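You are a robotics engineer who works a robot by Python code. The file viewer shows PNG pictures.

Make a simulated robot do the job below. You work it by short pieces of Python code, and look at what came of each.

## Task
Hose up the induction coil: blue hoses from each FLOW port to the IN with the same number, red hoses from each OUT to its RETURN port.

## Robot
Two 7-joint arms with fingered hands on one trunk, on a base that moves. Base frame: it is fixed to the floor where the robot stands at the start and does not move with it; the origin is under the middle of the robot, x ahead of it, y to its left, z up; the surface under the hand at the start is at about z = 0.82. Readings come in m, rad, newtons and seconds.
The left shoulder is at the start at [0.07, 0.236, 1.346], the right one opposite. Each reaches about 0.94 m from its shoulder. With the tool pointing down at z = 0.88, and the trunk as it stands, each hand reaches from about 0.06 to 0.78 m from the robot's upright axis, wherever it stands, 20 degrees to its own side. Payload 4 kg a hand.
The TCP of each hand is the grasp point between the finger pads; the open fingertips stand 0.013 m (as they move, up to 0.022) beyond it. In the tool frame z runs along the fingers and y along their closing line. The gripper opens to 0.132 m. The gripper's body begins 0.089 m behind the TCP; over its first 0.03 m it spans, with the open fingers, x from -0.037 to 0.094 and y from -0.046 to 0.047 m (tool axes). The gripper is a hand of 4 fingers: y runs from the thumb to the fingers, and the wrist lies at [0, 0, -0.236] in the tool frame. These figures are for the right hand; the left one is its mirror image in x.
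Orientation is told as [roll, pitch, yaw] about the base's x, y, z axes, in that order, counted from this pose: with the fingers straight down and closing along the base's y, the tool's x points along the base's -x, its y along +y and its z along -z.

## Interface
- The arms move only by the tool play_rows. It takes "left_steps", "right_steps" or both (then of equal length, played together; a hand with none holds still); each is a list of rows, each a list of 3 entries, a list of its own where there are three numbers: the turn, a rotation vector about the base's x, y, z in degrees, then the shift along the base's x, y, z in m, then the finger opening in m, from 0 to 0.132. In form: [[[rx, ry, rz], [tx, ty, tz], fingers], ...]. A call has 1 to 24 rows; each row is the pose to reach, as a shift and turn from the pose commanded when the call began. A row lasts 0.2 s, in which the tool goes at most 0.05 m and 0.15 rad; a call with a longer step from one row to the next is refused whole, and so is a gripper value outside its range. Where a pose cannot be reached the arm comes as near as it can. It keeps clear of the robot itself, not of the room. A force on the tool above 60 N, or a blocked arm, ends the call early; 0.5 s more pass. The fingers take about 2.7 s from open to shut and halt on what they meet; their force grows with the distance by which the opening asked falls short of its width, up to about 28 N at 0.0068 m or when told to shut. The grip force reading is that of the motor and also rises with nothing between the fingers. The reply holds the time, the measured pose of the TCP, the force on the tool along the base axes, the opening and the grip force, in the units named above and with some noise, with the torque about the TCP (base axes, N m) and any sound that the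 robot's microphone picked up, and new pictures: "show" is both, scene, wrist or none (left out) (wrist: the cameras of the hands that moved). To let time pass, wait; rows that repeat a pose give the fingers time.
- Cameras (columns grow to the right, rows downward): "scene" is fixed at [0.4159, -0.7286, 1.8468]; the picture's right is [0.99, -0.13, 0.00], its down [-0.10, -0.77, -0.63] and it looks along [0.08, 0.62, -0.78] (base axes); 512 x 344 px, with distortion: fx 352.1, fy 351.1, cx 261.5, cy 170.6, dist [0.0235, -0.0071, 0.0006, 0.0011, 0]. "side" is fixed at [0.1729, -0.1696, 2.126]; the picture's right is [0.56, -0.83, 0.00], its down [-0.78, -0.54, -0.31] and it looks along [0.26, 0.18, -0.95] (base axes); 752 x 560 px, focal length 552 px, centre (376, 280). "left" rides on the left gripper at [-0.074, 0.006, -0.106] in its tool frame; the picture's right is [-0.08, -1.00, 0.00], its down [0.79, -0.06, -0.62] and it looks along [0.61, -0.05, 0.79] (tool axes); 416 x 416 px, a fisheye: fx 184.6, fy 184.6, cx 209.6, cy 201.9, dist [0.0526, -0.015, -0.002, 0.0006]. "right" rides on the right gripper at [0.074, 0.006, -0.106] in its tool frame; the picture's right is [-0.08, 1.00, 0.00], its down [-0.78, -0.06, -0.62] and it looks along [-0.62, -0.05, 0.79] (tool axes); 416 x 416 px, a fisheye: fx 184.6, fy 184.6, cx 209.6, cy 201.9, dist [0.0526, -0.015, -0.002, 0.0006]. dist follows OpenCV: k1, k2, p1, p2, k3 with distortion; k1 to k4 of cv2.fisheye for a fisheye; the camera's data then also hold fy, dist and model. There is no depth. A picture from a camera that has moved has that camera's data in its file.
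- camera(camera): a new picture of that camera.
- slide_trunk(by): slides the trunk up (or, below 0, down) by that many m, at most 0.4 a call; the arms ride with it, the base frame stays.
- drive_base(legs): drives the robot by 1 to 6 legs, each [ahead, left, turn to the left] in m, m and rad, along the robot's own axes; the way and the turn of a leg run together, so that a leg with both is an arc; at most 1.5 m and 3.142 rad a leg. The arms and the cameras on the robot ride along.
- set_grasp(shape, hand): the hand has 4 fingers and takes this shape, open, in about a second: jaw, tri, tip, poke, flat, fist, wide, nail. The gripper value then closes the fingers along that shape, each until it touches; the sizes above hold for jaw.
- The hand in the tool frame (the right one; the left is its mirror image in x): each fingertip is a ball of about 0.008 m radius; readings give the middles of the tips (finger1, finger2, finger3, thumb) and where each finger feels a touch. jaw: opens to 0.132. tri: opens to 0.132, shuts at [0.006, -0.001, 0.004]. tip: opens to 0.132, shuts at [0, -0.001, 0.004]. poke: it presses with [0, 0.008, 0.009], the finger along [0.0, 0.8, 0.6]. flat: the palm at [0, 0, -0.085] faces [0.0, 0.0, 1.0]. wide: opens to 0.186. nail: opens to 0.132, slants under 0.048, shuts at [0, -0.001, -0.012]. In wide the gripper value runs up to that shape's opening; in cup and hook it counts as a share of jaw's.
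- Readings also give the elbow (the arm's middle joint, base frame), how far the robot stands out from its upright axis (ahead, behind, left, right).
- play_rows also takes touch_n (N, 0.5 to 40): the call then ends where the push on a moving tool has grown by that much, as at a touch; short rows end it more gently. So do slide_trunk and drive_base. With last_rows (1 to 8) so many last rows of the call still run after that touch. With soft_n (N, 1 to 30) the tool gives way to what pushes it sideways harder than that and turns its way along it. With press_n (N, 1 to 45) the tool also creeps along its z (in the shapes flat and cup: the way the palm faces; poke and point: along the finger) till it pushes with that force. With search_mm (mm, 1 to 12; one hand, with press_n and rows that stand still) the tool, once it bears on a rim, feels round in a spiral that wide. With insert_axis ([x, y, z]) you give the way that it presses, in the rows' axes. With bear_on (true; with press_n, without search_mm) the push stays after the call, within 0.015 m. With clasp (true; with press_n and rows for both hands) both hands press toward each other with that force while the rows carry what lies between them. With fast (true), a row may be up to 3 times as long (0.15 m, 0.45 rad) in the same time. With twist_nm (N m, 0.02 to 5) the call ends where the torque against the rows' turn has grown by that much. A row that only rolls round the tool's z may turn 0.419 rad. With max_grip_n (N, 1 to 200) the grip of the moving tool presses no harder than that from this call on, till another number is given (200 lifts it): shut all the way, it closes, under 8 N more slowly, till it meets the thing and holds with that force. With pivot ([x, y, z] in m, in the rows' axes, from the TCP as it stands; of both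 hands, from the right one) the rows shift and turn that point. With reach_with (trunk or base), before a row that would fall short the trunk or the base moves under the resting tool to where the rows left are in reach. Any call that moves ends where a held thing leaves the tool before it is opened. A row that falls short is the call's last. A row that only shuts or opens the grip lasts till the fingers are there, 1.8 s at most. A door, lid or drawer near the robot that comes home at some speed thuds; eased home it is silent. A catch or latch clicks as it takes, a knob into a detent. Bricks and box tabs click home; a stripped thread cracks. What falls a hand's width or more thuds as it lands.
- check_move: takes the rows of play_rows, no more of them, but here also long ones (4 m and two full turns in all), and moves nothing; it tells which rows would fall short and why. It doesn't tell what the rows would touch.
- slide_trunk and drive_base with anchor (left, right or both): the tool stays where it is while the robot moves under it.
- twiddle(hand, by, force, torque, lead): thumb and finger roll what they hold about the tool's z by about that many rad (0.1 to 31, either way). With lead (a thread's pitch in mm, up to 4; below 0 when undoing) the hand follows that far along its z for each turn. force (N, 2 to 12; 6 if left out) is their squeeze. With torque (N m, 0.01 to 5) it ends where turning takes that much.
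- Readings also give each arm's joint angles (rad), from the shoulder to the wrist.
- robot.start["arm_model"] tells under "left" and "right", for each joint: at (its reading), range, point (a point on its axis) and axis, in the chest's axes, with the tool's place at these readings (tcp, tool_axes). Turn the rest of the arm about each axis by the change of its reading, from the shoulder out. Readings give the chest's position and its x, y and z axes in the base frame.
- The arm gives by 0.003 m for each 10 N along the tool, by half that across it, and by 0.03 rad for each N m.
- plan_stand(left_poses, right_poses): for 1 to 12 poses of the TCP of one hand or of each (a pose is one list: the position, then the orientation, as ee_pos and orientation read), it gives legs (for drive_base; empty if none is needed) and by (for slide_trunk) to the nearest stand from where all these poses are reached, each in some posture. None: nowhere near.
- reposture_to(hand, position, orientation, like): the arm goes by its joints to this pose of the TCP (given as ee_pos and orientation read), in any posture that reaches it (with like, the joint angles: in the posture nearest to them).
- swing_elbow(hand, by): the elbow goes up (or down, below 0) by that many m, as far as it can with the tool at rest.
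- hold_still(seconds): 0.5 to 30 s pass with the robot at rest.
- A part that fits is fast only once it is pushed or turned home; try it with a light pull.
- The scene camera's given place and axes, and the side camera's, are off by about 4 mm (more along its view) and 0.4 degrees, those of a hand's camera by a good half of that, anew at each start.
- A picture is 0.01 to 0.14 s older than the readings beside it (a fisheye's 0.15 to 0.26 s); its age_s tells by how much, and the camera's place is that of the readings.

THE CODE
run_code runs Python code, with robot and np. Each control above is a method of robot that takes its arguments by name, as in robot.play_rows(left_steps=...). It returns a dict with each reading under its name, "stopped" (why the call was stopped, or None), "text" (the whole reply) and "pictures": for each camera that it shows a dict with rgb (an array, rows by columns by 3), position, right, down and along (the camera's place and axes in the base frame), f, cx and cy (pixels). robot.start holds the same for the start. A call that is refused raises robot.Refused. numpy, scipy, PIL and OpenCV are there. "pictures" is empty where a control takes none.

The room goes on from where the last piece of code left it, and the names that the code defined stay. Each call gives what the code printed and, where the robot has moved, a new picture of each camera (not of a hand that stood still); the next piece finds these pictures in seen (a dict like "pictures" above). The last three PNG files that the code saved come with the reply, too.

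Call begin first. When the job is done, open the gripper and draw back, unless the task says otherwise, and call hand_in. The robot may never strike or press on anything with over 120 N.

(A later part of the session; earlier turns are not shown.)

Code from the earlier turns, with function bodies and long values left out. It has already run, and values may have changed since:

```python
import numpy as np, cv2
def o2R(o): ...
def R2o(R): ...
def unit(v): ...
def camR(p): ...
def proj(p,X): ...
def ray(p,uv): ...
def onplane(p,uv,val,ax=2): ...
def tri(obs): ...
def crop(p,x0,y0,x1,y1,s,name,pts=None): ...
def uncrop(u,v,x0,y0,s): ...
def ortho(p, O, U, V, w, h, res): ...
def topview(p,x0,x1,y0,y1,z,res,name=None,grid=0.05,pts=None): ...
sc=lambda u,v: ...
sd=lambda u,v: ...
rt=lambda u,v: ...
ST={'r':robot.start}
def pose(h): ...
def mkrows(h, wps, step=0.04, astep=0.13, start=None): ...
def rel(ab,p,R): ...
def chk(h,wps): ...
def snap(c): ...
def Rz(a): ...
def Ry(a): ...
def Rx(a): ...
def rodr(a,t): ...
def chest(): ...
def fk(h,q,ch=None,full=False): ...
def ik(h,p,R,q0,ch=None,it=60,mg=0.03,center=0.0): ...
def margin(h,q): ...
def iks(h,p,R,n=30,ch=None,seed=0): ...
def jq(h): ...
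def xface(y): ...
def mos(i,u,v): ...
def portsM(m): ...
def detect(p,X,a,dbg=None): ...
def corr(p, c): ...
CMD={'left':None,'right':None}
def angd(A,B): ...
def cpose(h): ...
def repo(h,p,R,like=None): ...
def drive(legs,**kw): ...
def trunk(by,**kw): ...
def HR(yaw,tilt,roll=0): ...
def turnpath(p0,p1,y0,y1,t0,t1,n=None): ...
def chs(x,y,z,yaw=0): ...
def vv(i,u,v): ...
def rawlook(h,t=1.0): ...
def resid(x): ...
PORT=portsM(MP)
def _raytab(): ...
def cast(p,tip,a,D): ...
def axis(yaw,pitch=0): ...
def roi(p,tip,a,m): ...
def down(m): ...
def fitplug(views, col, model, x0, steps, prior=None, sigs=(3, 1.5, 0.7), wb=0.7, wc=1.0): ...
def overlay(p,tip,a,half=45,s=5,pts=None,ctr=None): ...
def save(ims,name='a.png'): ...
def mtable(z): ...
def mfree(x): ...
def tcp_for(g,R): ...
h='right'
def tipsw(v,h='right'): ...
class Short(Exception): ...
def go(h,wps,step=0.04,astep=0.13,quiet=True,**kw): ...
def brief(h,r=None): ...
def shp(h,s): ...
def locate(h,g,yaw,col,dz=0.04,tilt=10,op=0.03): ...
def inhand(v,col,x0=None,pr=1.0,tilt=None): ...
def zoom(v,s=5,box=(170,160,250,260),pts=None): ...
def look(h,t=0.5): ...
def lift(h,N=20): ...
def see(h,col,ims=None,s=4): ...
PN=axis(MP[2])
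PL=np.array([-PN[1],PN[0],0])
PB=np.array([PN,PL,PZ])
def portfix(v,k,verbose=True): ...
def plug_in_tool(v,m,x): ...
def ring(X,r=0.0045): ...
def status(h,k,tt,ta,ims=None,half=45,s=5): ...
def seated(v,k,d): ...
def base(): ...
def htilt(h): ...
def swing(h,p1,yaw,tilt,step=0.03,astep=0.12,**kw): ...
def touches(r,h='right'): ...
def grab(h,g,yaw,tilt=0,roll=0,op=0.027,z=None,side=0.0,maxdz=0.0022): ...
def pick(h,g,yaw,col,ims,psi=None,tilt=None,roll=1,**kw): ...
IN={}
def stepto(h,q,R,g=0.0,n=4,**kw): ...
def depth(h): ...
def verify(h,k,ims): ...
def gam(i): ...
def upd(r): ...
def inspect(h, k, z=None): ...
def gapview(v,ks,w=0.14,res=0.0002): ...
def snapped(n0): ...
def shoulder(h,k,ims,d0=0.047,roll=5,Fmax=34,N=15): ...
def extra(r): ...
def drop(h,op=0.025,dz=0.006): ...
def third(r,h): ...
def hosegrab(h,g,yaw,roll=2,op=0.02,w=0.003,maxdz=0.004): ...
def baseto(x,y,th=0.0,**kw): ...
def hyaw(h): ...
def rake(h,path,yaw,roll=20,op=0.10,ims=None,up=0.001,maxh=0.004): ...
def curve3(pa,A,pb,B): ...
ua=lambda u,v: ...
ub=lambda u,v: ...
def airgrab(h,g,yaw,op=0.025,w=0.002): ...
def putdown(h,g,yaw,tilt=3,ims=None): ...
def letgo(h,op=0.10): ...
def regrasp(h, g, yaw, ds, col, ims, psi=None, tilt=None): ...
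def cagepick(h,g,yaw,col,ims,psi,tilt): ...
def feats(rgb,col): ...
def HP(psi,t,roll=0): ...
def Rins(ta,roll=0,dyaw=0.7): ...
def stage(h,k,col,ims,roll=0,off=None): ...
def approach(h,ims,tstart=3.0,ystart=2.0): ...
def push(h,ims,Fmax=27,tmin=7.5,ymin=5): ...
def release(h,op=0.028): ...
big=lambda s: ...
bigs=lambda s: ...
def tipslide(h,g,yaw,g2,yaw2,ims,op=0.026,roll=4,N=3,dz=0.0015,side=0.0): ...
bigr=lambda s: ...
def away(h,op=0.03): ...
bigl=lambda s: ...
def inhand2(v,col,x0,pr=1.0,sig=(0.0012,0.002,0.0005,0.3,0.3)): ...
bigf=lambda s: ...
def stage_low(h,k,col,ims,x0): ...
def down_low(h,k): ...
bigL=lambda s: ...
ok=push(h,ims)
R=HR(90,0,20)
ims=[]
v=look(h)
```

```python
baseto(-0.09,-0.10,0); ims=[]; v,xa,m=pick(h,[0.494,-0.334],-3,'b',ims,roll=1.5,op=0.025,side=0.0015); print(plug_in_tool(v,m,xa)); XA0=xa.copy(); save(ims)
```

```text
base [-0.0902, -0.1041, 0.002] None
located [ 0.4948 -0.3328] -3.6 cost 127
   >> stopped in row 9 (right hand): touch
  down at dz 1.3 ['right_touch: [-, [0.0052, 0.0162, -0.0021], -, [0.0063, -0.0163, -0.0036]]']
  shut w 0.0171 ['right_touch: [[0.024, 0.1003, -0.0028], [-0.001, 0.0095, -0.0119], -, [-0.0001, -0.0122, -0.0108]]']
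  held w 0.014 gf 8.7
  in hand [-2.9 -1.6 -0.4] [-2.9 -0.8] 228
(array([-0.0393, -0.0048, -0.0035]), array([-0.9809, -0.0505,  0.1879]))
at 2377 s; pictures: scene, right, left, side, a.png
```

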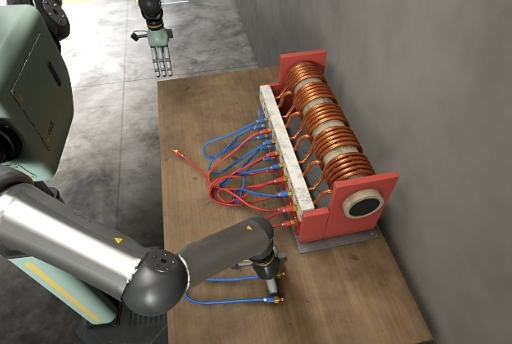

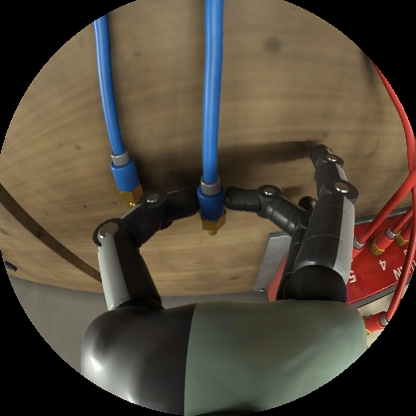

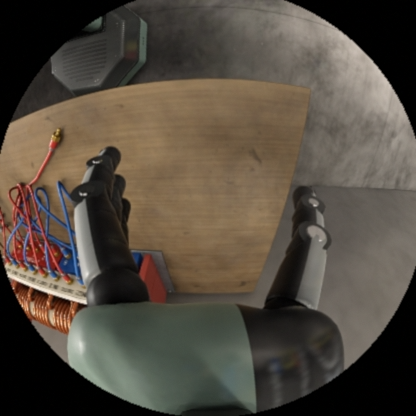

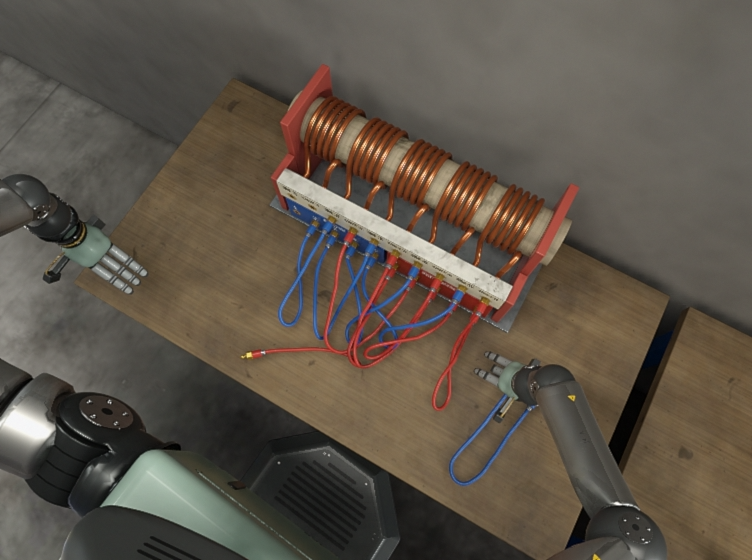

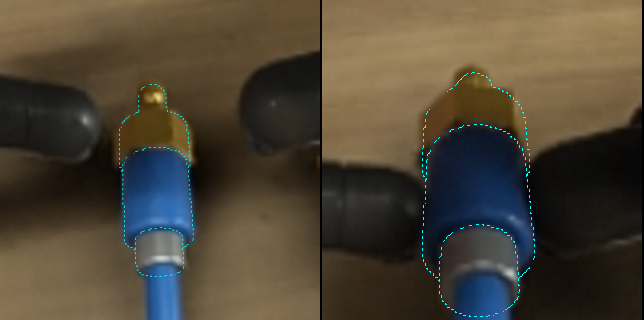

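```python
swing(h,[0.47,-0.335,0.96],8,10,step=0.015); r=go(h,[(None,None,0.0)]*3,max_grip_n=22); print(r[h+'_grip_force'])
swing(h,[0.44,-0.36,1.15],10,10,step=0.015); swing(h,[0.43,-0.37,1.27],10,10,step=0.012); s1=snap('scene'); swing(h,[0.43,-0.37,1.315],10,10,step=0.005); upd(robot.hold_still(seconds=1.5)); s2=snap('scene')
print(chk(h,[([0.43,-0.37,1.36],HR(10,10),None),([0.43,-0.37,1.40],HR(10,10),None),([0.43,-0.37,1.44],HR(10,10),None)])); save([bigf(s1),bigf(s2)])
```

```text
9.7
every row is in reach
right fingertips at the last pose, as now bent (base frame): [[0.396, -0.297, 1.431], [0.427, -0.358, 1.45], [0.441, -0.29, 1.439], [0.432, -0.387, 1.453]]
at 2390 s; pictures: scene, right, side, a.png
```

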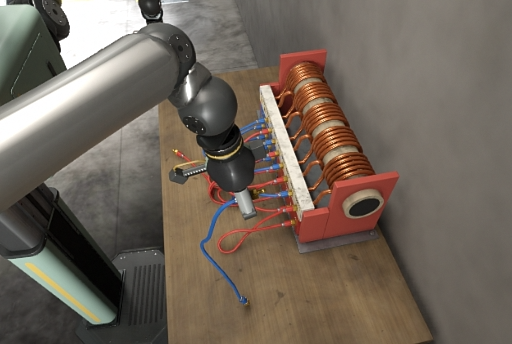

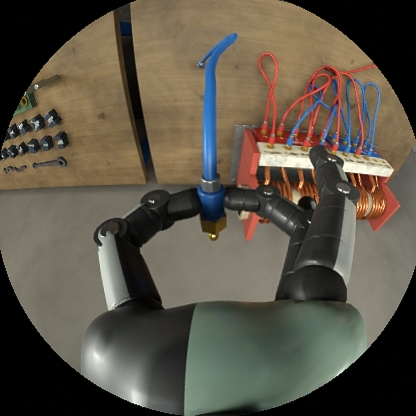

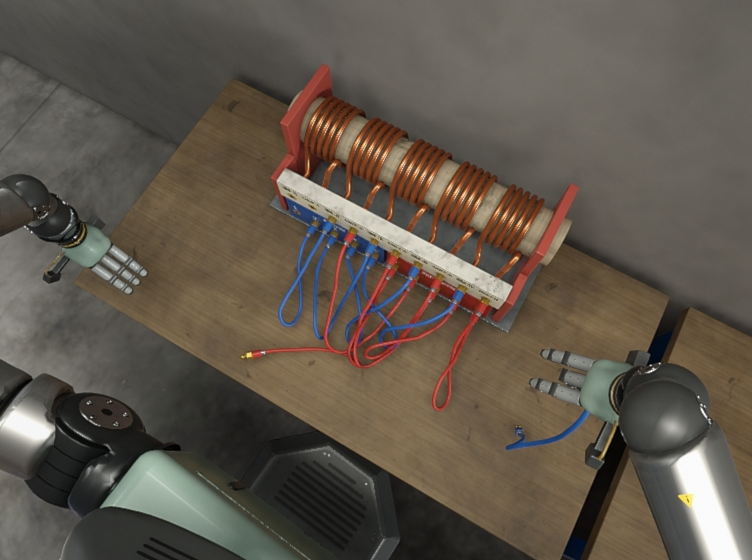

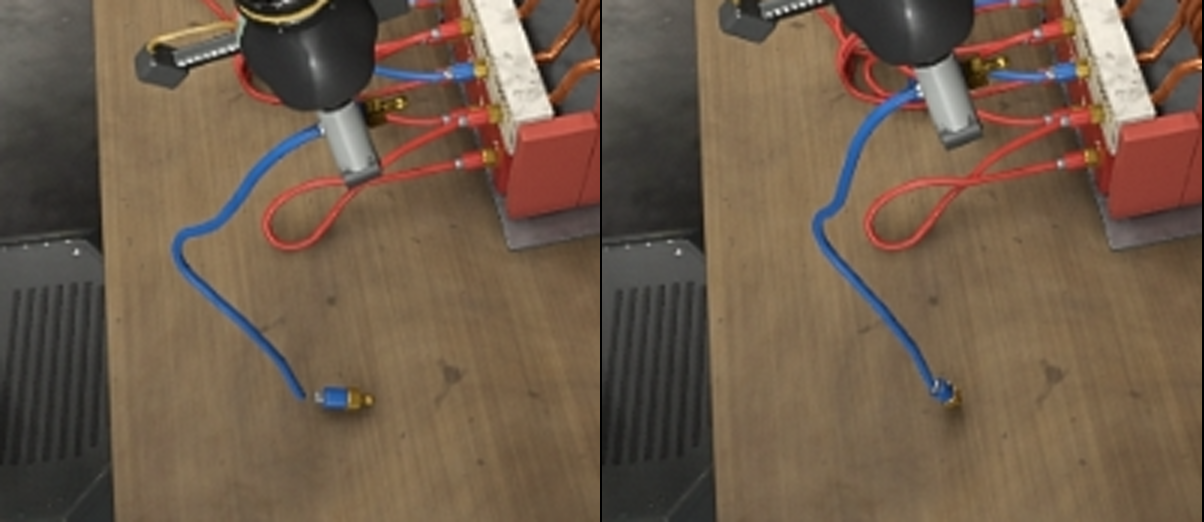

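```python
swing(h,[0.43,-0.37,1.35],10,10,step=0.004); swing(h,[0.43,-0.37,1.44],10,10,step=0.01); upd(robot.hold_still(seconds=1.0))
baseto(-0.26,-0.10,0,touch_n=15); baseto(-0.30,0.40,0,touch_n=15); s1=snap('scene'); baseto(-0.30,0.40,0.68,touch_n=15); upd(robot.hold_still(seconds=2.0)); print(pose(h)[0],hyaw(h)); v=look(h); s2=snap('scene')
save([bigL(s1),bigL(s2)])
```

```text
base [-0.2572, -0.0969, 0.004] None
base [-0.301, 0.3964, -0.0] None
base [-0.2963, 0.3997, 0.697] None
[0.2747 0.5263 1.4378] 49.999377017642495
at 2419 s; pictures: scene, right, left, side, a.png
```

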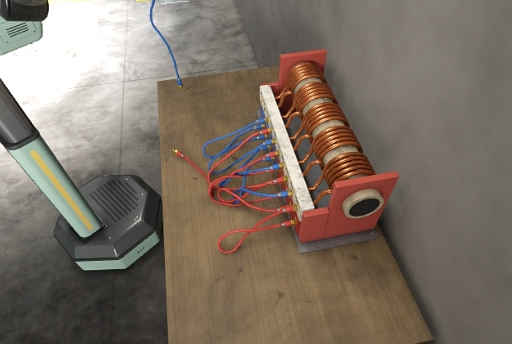

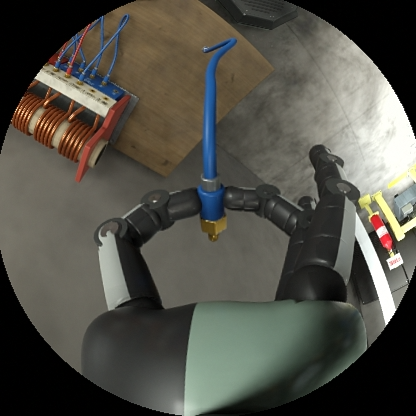

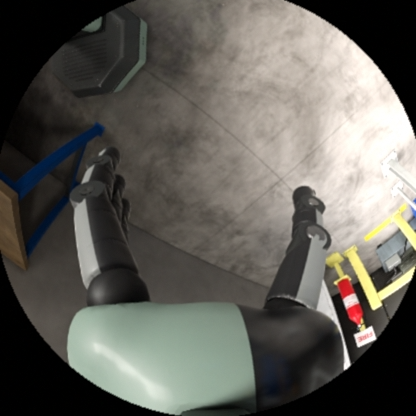

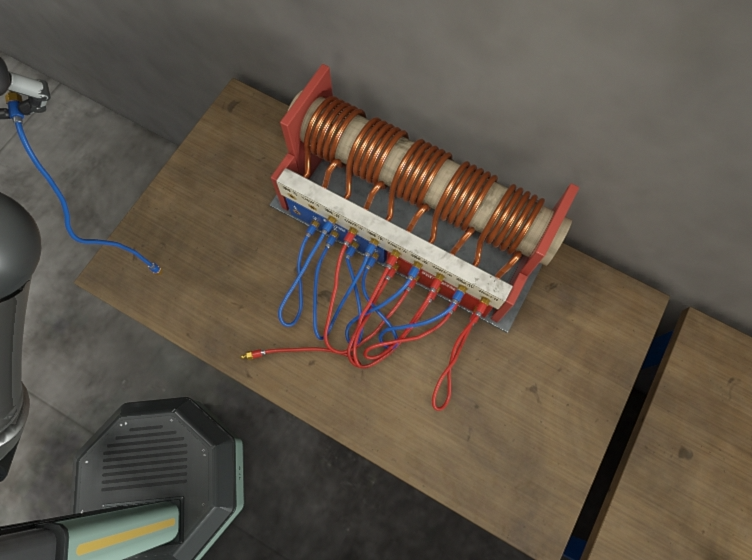

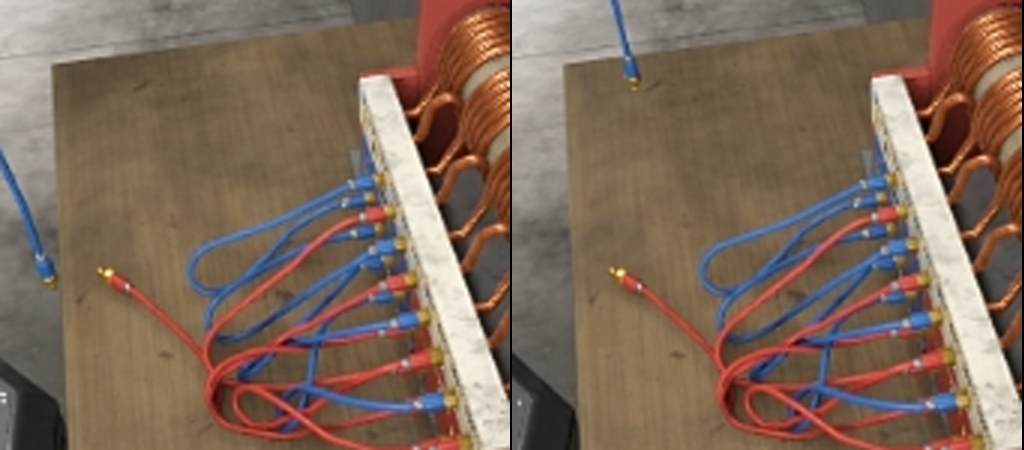

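```python
X,e=tri([(seen['scene'],(181.5,88.5)),(seen['side'],(157,270))]); print(X,e)
p,_=cpose(h); z0=p[2]-(X[2]-0.817)
go(h,[([p[0],p[1],z0+0.004],HR(50,10),None)],step=0.01); upd(robot.hold_still(seconds=0.8))
go(h,[([p[0]+0.04,p[1]-0.035,z0-0.02],HR(46,10),None),([p[0]+0.09,p[1]-0.085,z0-0.07],HR(38,10),None),([p[0]+0.13,p[1]-0.13,z0-0.14],HR(28,10),None),([0.42,0.37,1.10],HR(15,10),None)],step=0.012); s1=snap('scene'); print(pose(h)[0])
baseto(-0.13,0.43,0.05,anchor='right'); CMD[h]=None; print(pose(h)[0],hyaw(h),ST['r'][h+'_joint angles']); s2=snap('scene'); save([bigL(s1),bigL(s2)])
```

```text
[0.2344 0.4828 0.9252] [0.4142262409458489, 0.7432334579320629]
[0.4192 0.37   1.1007]
base [-0.1302, 0.4302, 0.051] None
[0.4186 0.3673 1.1021] 14.936805525617592 [1.892, 0.426, -2.005, 1.834, -1.134, 0.044, 1.182]
at 2440 s; pictures: scene, right, left, side, a.png
```

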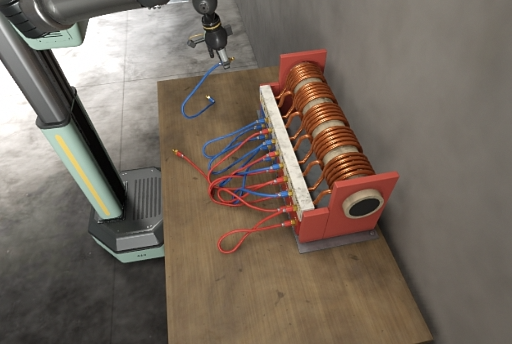

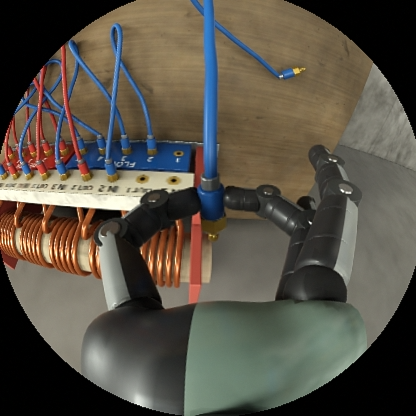

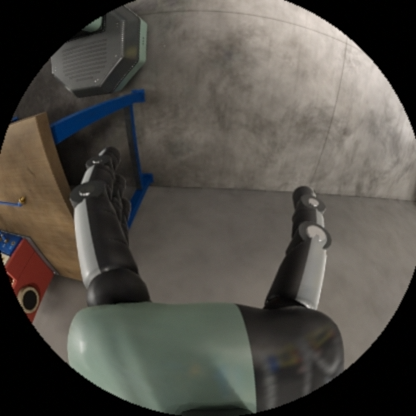

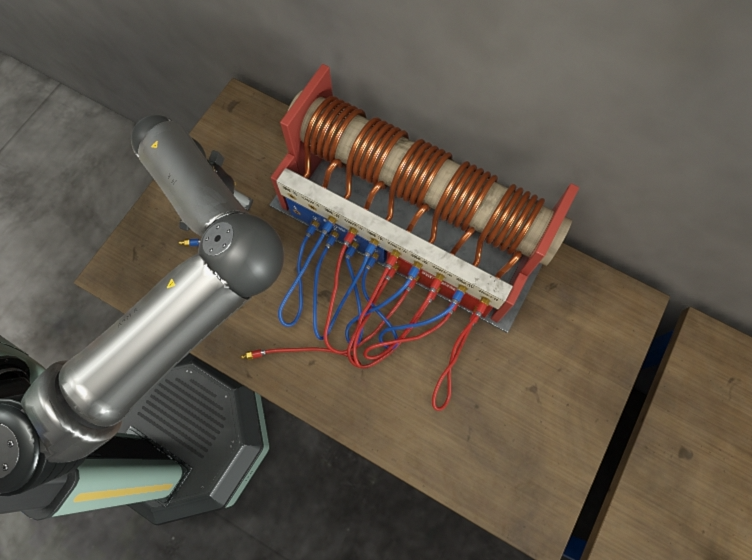

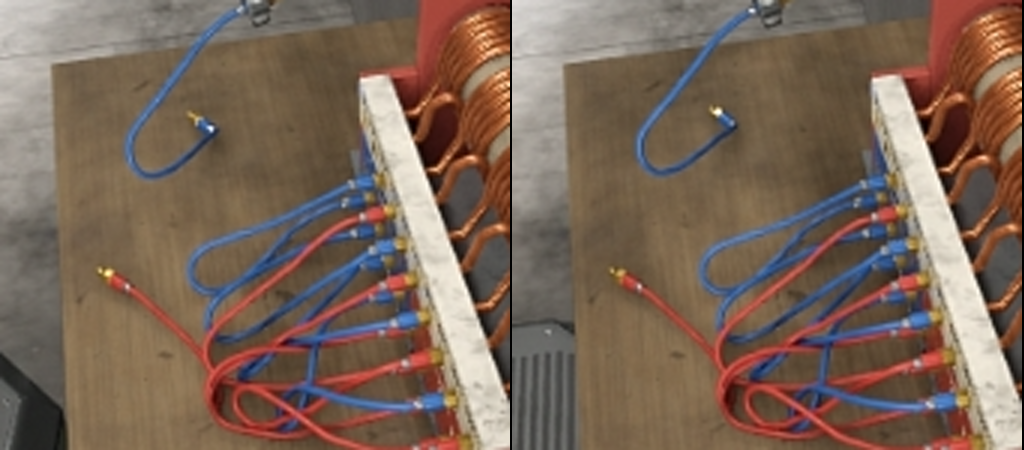

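```python
baseto(-0.115,0.44,0.08); ims=[]; v,xa,m=stage_low(h,1,'b',ims,XA0+[0.0012,0,0,0,0.15]); IN['k']=0; save(ims)
```

```text
base [-0.115, 0.4409, 0.081] None
   fit [-4.5 -1.3 -0.9] [-1.3  8.5] 489
   fit [-4.8 -1.3 -0.7] [-1.3  8.8] 484
   fit [-4.5 -1.3 -0.9] [-1.3  8.8] 488
[-0.0381 -0.0033 -0.0107] [-0.9995 -0.0217  0.0214]
at 2446 s; pictures: scene, right, left, side, a.png
```

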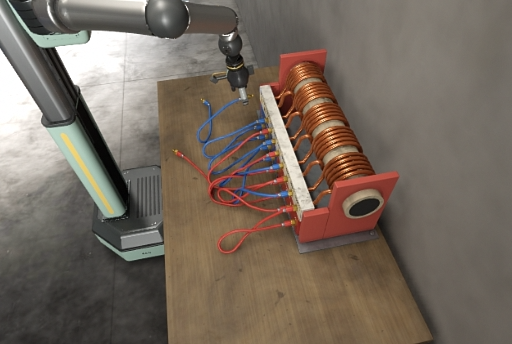

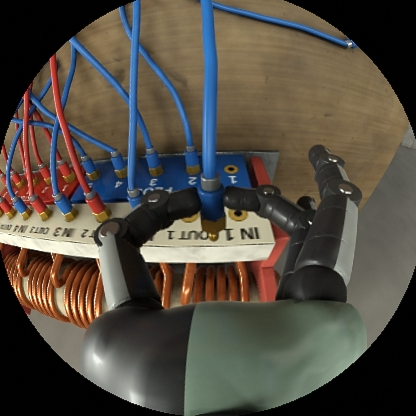

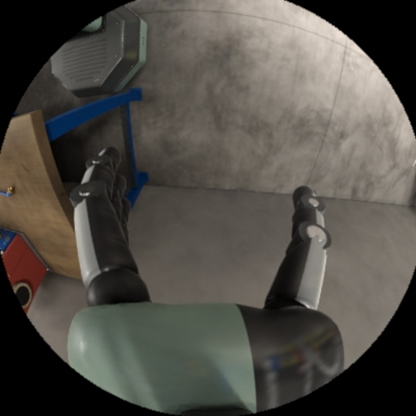

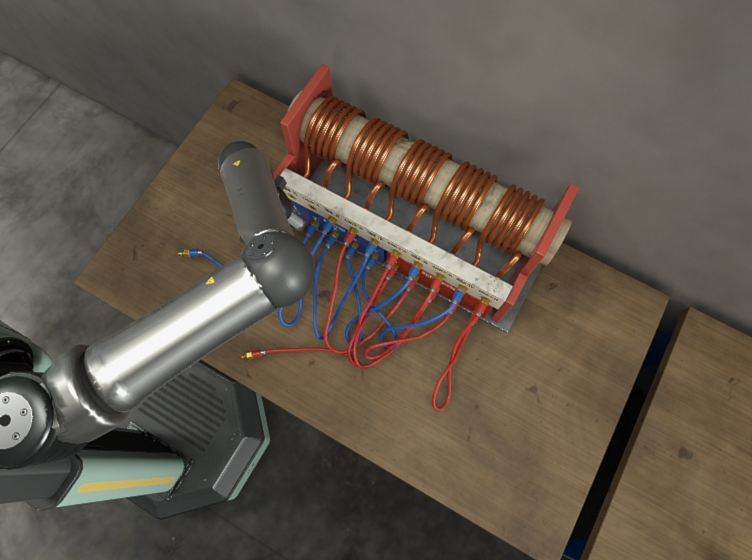

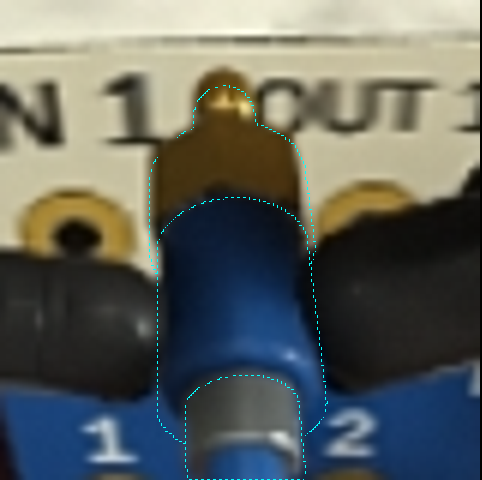

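```python
xb=xa.copy(); xb[0]+=0.0024; xb[4]+=np.radians(0.8); ims=[overlay(v,*m(xb),half=40,s=5)]
tt,ta=plug_in_tool(v,m,xb); IN.update(tt=tt,ta=ta,k=0); p,R=cpose(h); go(h,[(p+PL*0.028-PN*0.01,R,None)],step=0.02); down_low(h,0); approach(h,ims,tstart=5.0); v=look(h); ims.append(gam(overlay(v,v['tcp'][0]+v['tcp'][1]@tt,v['tcp'][1]@ta,half=40,s=5,pts=ring(PORT[0])+ring(PORT[0],0.0102)))); save(ims)
```

```text
hand yaw,tilt [1.9 0.4] -> [2. 5.]
  no ports seen
  tip-port (n,l,z) mm [-15.   -3.   -0.4] axis [0.997 0.012 0.08 ] F [-0.5 -0.1 -0.2] ee-cam [-1.7 -0.   1. ] cmd-cam [0.  2.9 0.4]
  no ports seen
  tip-port (n,l,z) mm [-5.3  0.3  0.1] axis [0.997 0.012 0.08 ] F [-0.3 -0.2 -0.5] ee-cam [-0.7  0.1 -1. ] cmd-cam [ 0.4  2.6 -0.2]
at 2453 s; pictures: scene, right, side, a.png
```

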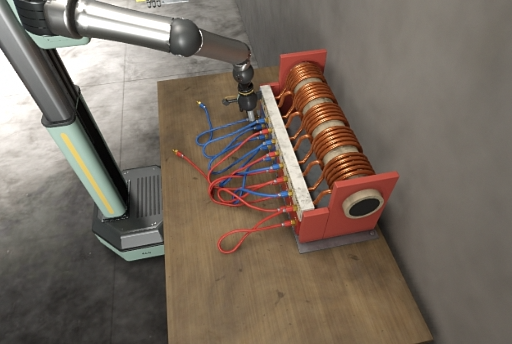

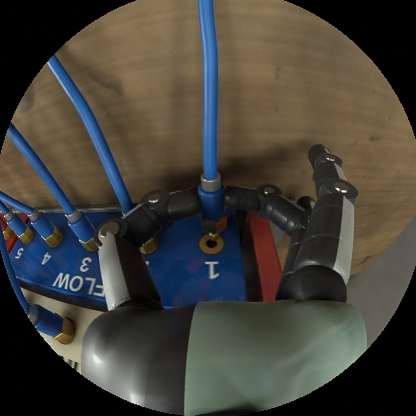

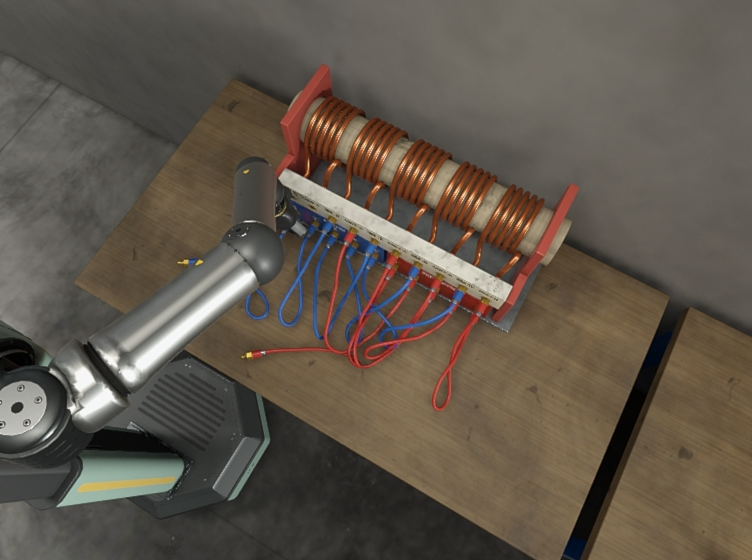

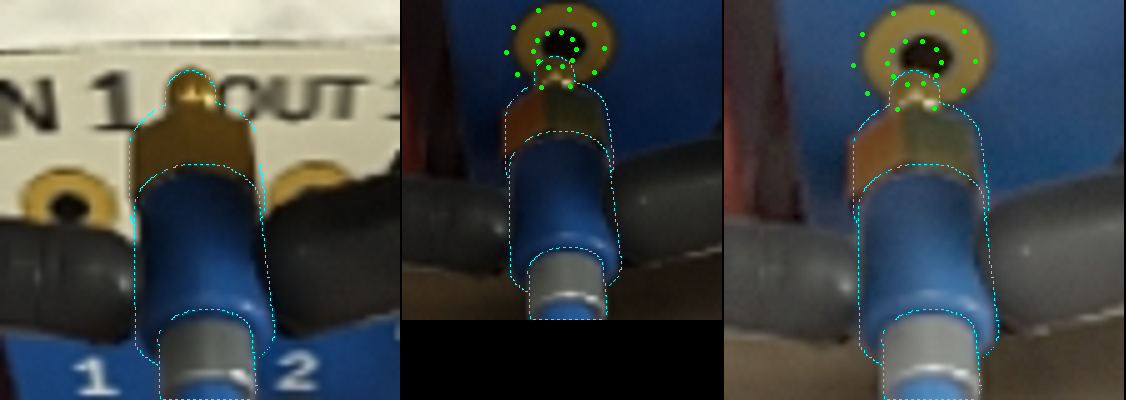

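```python
IN['P0']=IN['P0']+PB.T@np.array([0,-0.002,0.0012]); ims=[]; ok=push(h,ims,tmin=10.5); print('ok',ok)
if ok:
    release(h); away(h); swing(h,[0.33,0.33,1.03],100,0); baseto(-0.15,0.40,0); swing(h,[0.27,0.28,1.02],140,0); v=look(h); topview(v,0.10,0.52,0.0,0.60,0.827,0.0006,'t1.png')
save(ims+[bigL(snap('scene'))])
```

```text
## heard: snap
   -2:-0/0/-0 1:0/-0/-1 3:-1/1/0 5:-2/1/0 7:-4/1/-0 9:-6/-0/-1 11:-8/-1/-2 14:-7/-1/-1 16:-11/-1/-0 18:-14/-1/1 20:-18/-0/2 21:-21/-1/1 23:-23/-1/1 25:-24/-1/2 27:-24/-1/2 29:-20/0/2 T [-0.01, -0.2, -0.1] gf 27.8 
  no ports seen
  depth [18.   0.9  7.7] snap True
ok True
  released [-6.6 -0.4 -1. ] [-0.9  2.6  1.5] 0.0292 ['right_touch: [-, -, -, [0.0023, -0.0518, -0.0117]]']
base [-0.1497, 0.4024, -0.001] None
at 2485 s; pictures: scene, right, left, side, t1.png, a.png
```

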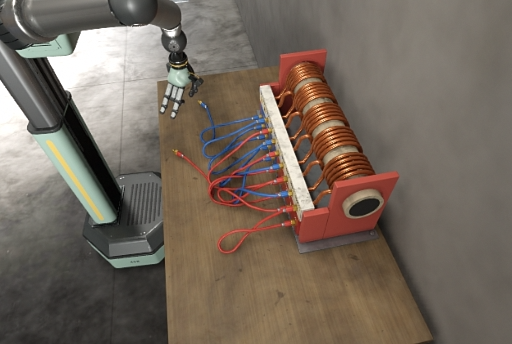

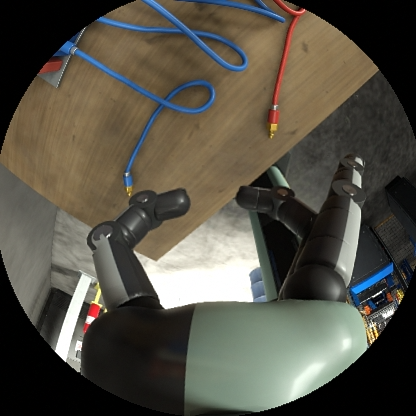

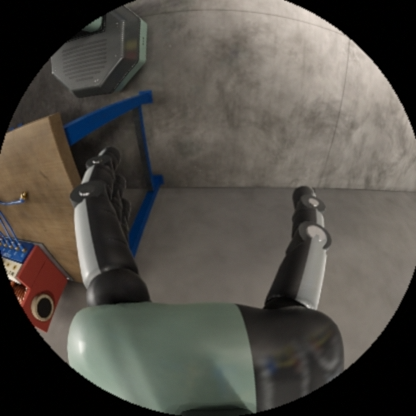

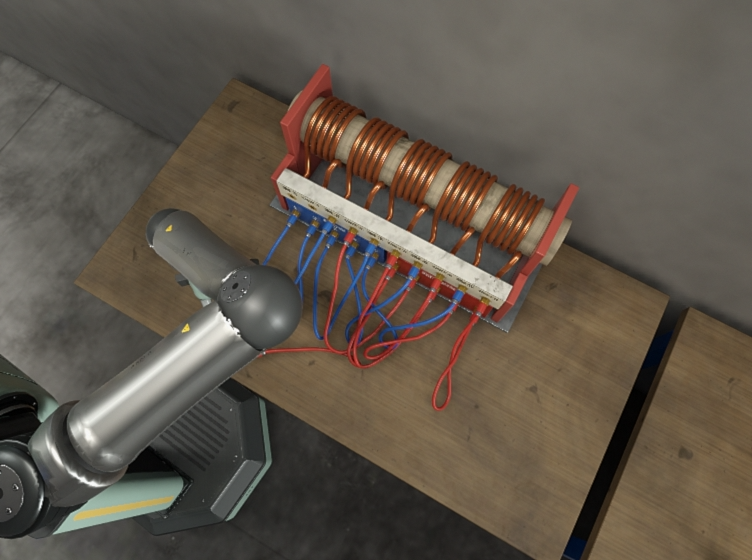

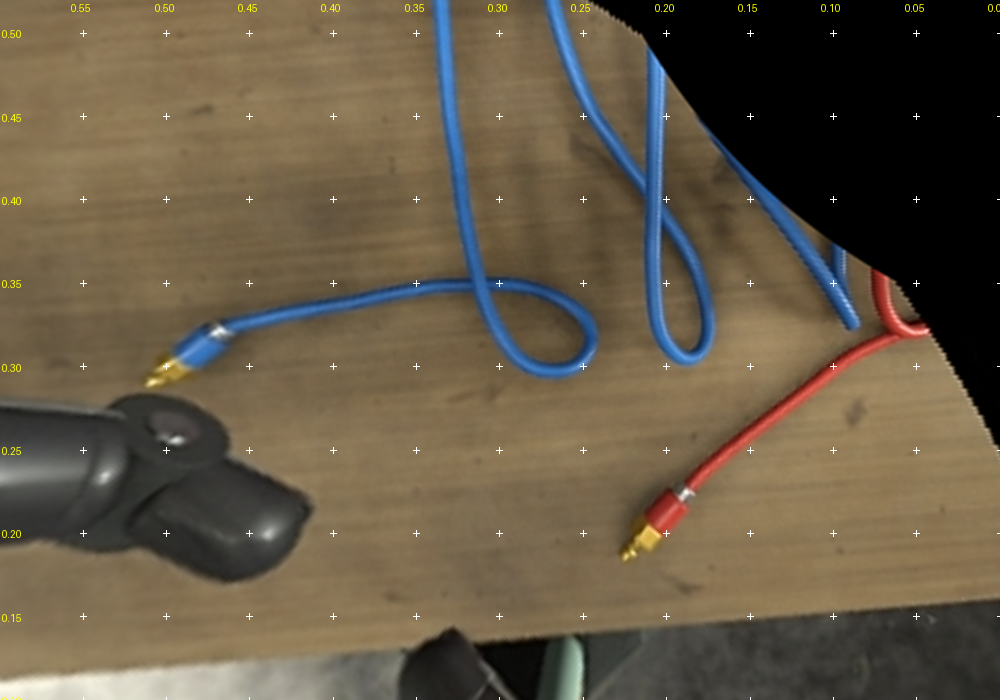

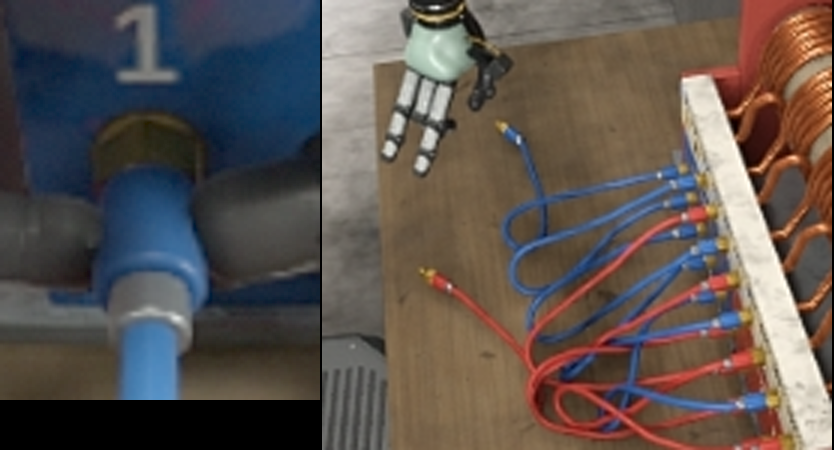

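```python
baseto(-0.15,0.36,0); ims=[]; v,xa,m=pick(h,[0.217,0.195],140,'r',ims,roll=1.5); print(plug_in_tool(v,m,xa)); XA0=xa.copy()
if -0.0035<xa[0]<0.004:
    swing(h,[0.23,0.17,0.95],130,10,step=0.015); r=go(h,[(None,None,0.0)]*3,max_grip_n=22); print(r[h+'_grip_force'])
    swing(h,[0.28,0.14,1.02],75,10,step=0.015); baseto(-0.115,0.42,0); print(pose(h)[0],ST['r'][h+'_force']); s1=snap('scene')
    r=swing(h,[0.42,0.23,1.02],20,10,step=0.012); r=go(h,[(None,None,None)]*3); print(r[h+'_mean force']); s2=snap('scene'); ims+=[bigL(s1),bigL(s2)]
save(ims)
```

```text
base [-0.1523, 0.3524, -0.001] None
located [0.2152 0.1987] 136.9 cost 96
   >> stopped in row 9 (right hand): touch
  down at dz 0.4 ['right_touch: [-, [0.0056, 0.0168, -0.0029], -, [0.006, -0.0191, -0.0029]]']
  shut w 0.0175 ['right_touch: [[0.0237, 0.099, -0.0016], [0.0003, 0.0086, -0.0122], [-0.0198, 0.0871, 0.0045], [0.0018, -0.013, -0.0099]]']
  held w 0.015 gf 8.8
  in hand [-4.3 -1.1 -0.2] [-4.6  0.6] 203
(array([-0.0381, -0.0055, -0.0051]), array([-0.9834, -0.0805,  0.1629]))
at 2501 s; pictures: scene, right, left, side, a.png
```

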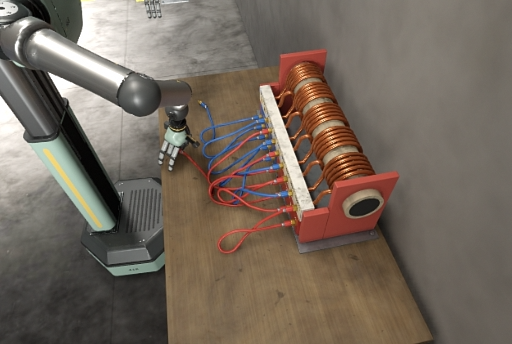

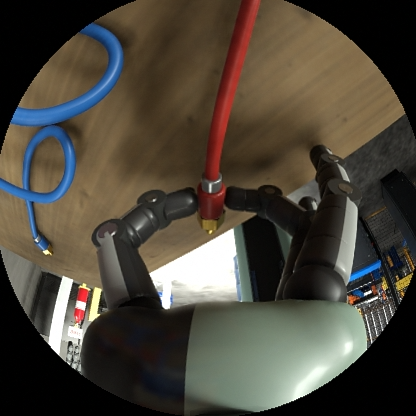

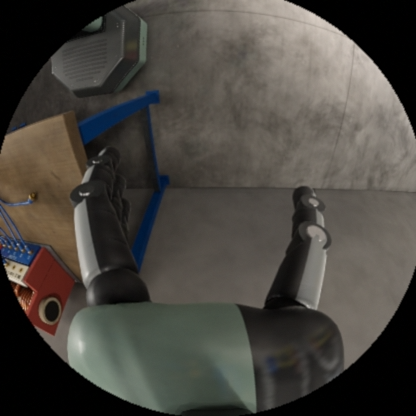

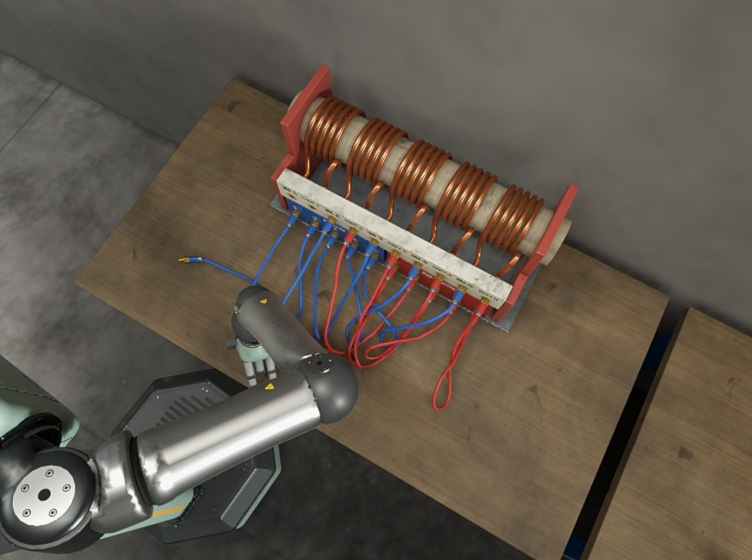

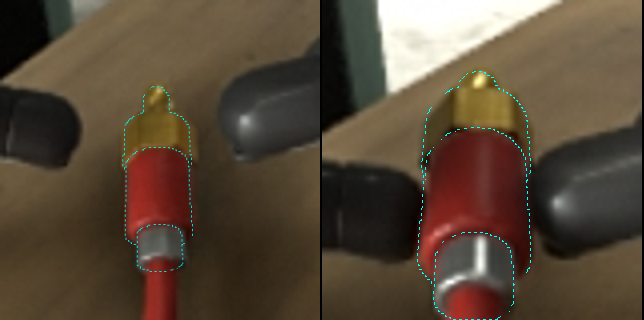

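```python
ims=[]; v,xa,m=regrasp(h,[0.22,0.19],140,0.004,'r',ims); print(plug_in_tool(v,m,xa),hyaw(h)); XA0=xa.copy(); save(ims)
```

```text
>> stopped in row 5 (right hand): touch
  caged [0.2265 0.1918] 138.1 183
   >> stopped in row 3 (right hand): touch
  down at dz 0.0 ['right_touch: [-, -, -, [0.007, -0.0187, -0.0038]]']
  shut w 0.017
  held w 0.0126 gf 20.2
  in hand [-1.1 -1.8  0.1] [-3.2  0.5] 170
(array([-0.0413, -0.0052, -0.0047]), array([-0.9848, -0.0563,  0.1644])) 143.3995048334174
at 2514 s; pictures: scene, right, side, a.png
```

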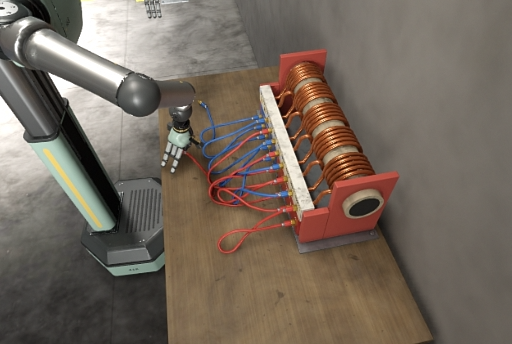

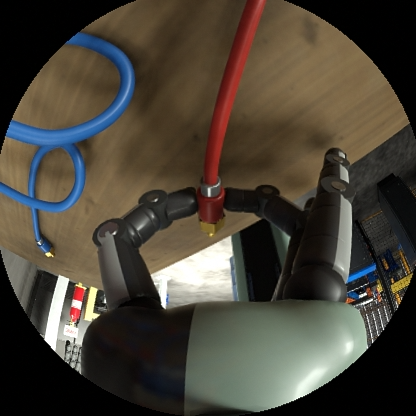

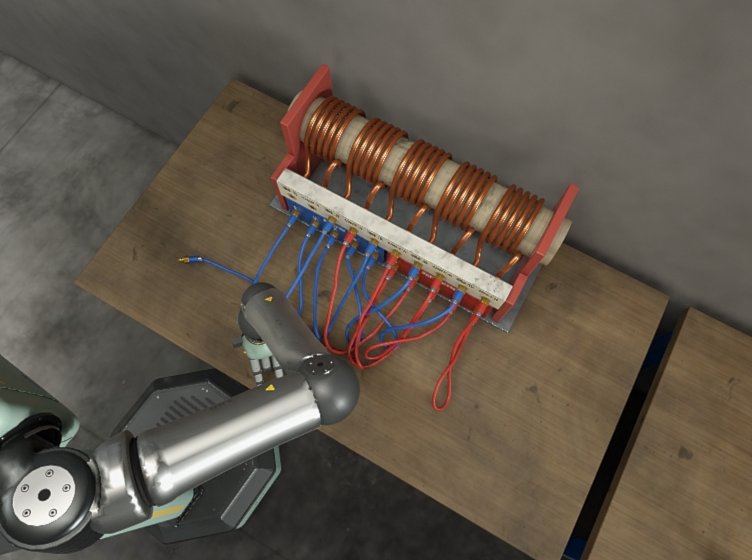

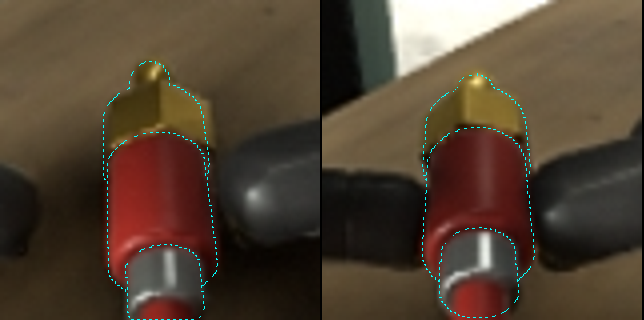

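```python
ims=[]; swing(h,[0.23,0.16,0.95],130,10,step=0.015); r=go(h,[(None,None,0.0)]*3,max_grip_n=22); print(r[h+'_grip_force'])
swing(h,[0.28,0.11,1.02],75,10,step=0.015); baseto(-0.115,0.42,0); print(pose(h)[0],ST['r'][h+'_force']); s1=snap('scene')
r=swing(h,[0.42,0.22,1.02],20,10,step=0.012); r=go(h,[(None,None,None)]*3); print(r[h+'_mean force']); s2=snap('scene'); ims+=[bigL(s1),bigL(s2)]
see(h,'r',ims); save(ims)
```

```text
21.8
base [-0.1108, 0.4218, -0.002] None
[0.3208 0.1818 1.0193] [-0.3, -0.9, -1.0]
[-0.03, -0.76, -0.79]
  in hand [-2.1 -1.6 -0.1] [ 0.9 13. ] 184
at 2526 s; pictures: scene, right, left, side, a.png
```

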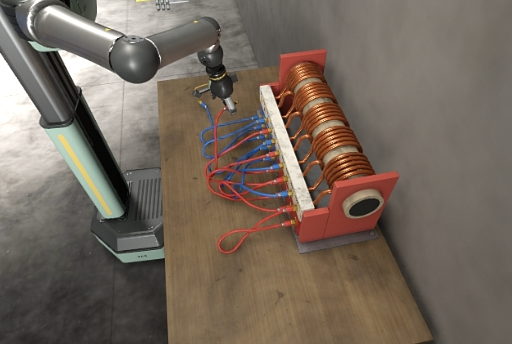

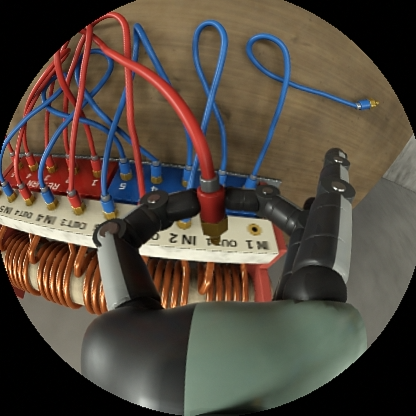

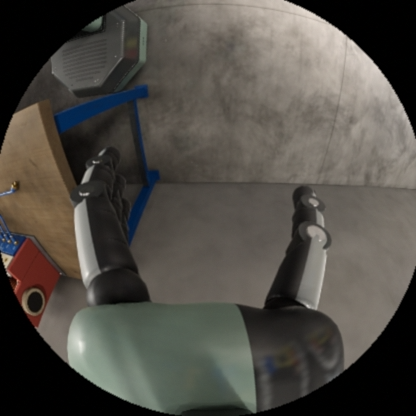

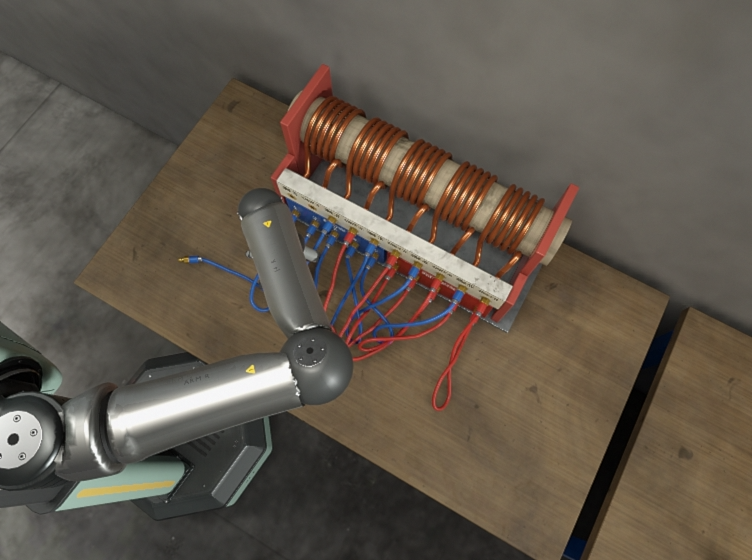

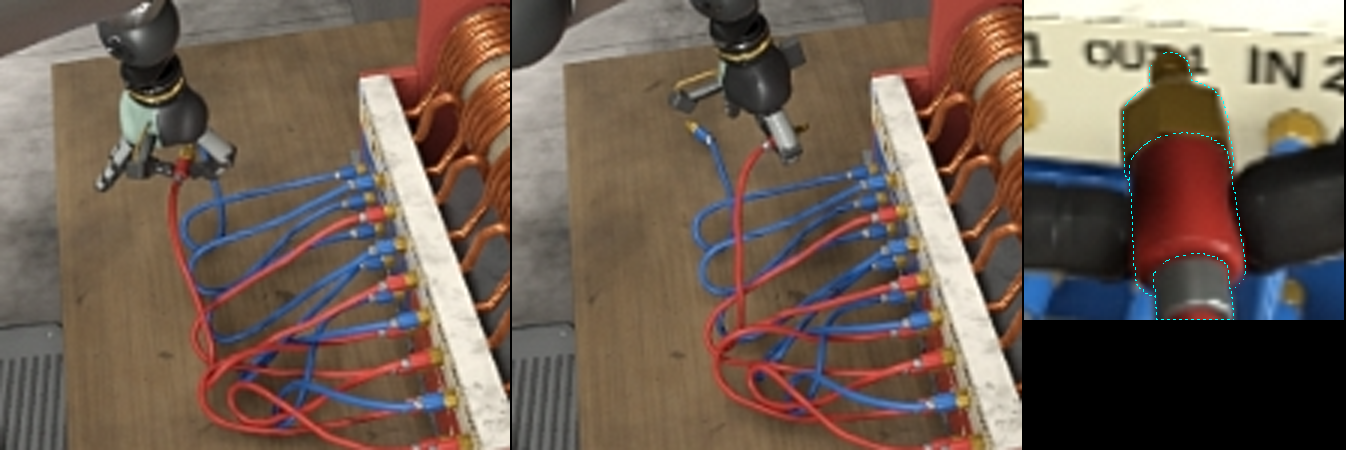

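```python
ims=[]; xa=stage(h,11,'r',ims,off=[-0.04,0.0,0.04]); r=go(h,[(None,None,None)]*3); F=np.array(r[h+'_mean force']); print(F)
if np.linalg.norm(F)<3.5:
    approach(h,ims); v=look(h); xa2,c,m=inhand(v,'r',xa); print((xa2[:3]*1000).round(1),np.degrees(xa2[3:]).round(1)); r=go(h,[(None,None,None)]*3); print(r[h+'_mean force'])
save(ims+[bigL(snap('scene'))])
```

```text
in hand [-1.8 -2.3 -0.3] [ 2.1 15.9] 178
[-0.47 -1.35 -0.67]
  hand yaw,tilt [-1.3 -5.9] -> [2. 0.]
  no ports seen
  tip-port (n,l,z) mm [-14.   -2.3   0.1] axis [0.992 0.068 0.108] F [-0.5 -0.5 -0.6] ee-cam [-0.1 -0.3 -1.9] cmd-cam [-1.1  2.2  0.1]
  no ports seen
  tip-port (n,l,z) mm [-6.7  0.2 -0.4] axis [0.992 0.066 0.109] F [-0.5 -1.3 -0.8] ee-cam [0.4 1.  1. ] cmd-cam [0.6 2.  0.1]
[-1.9 -2.2 -0.5] [ 1.9 16.7]
[-0.62, -0.88, -0.6]
at 2535 s; pictures: scene, right, side, a.png
```

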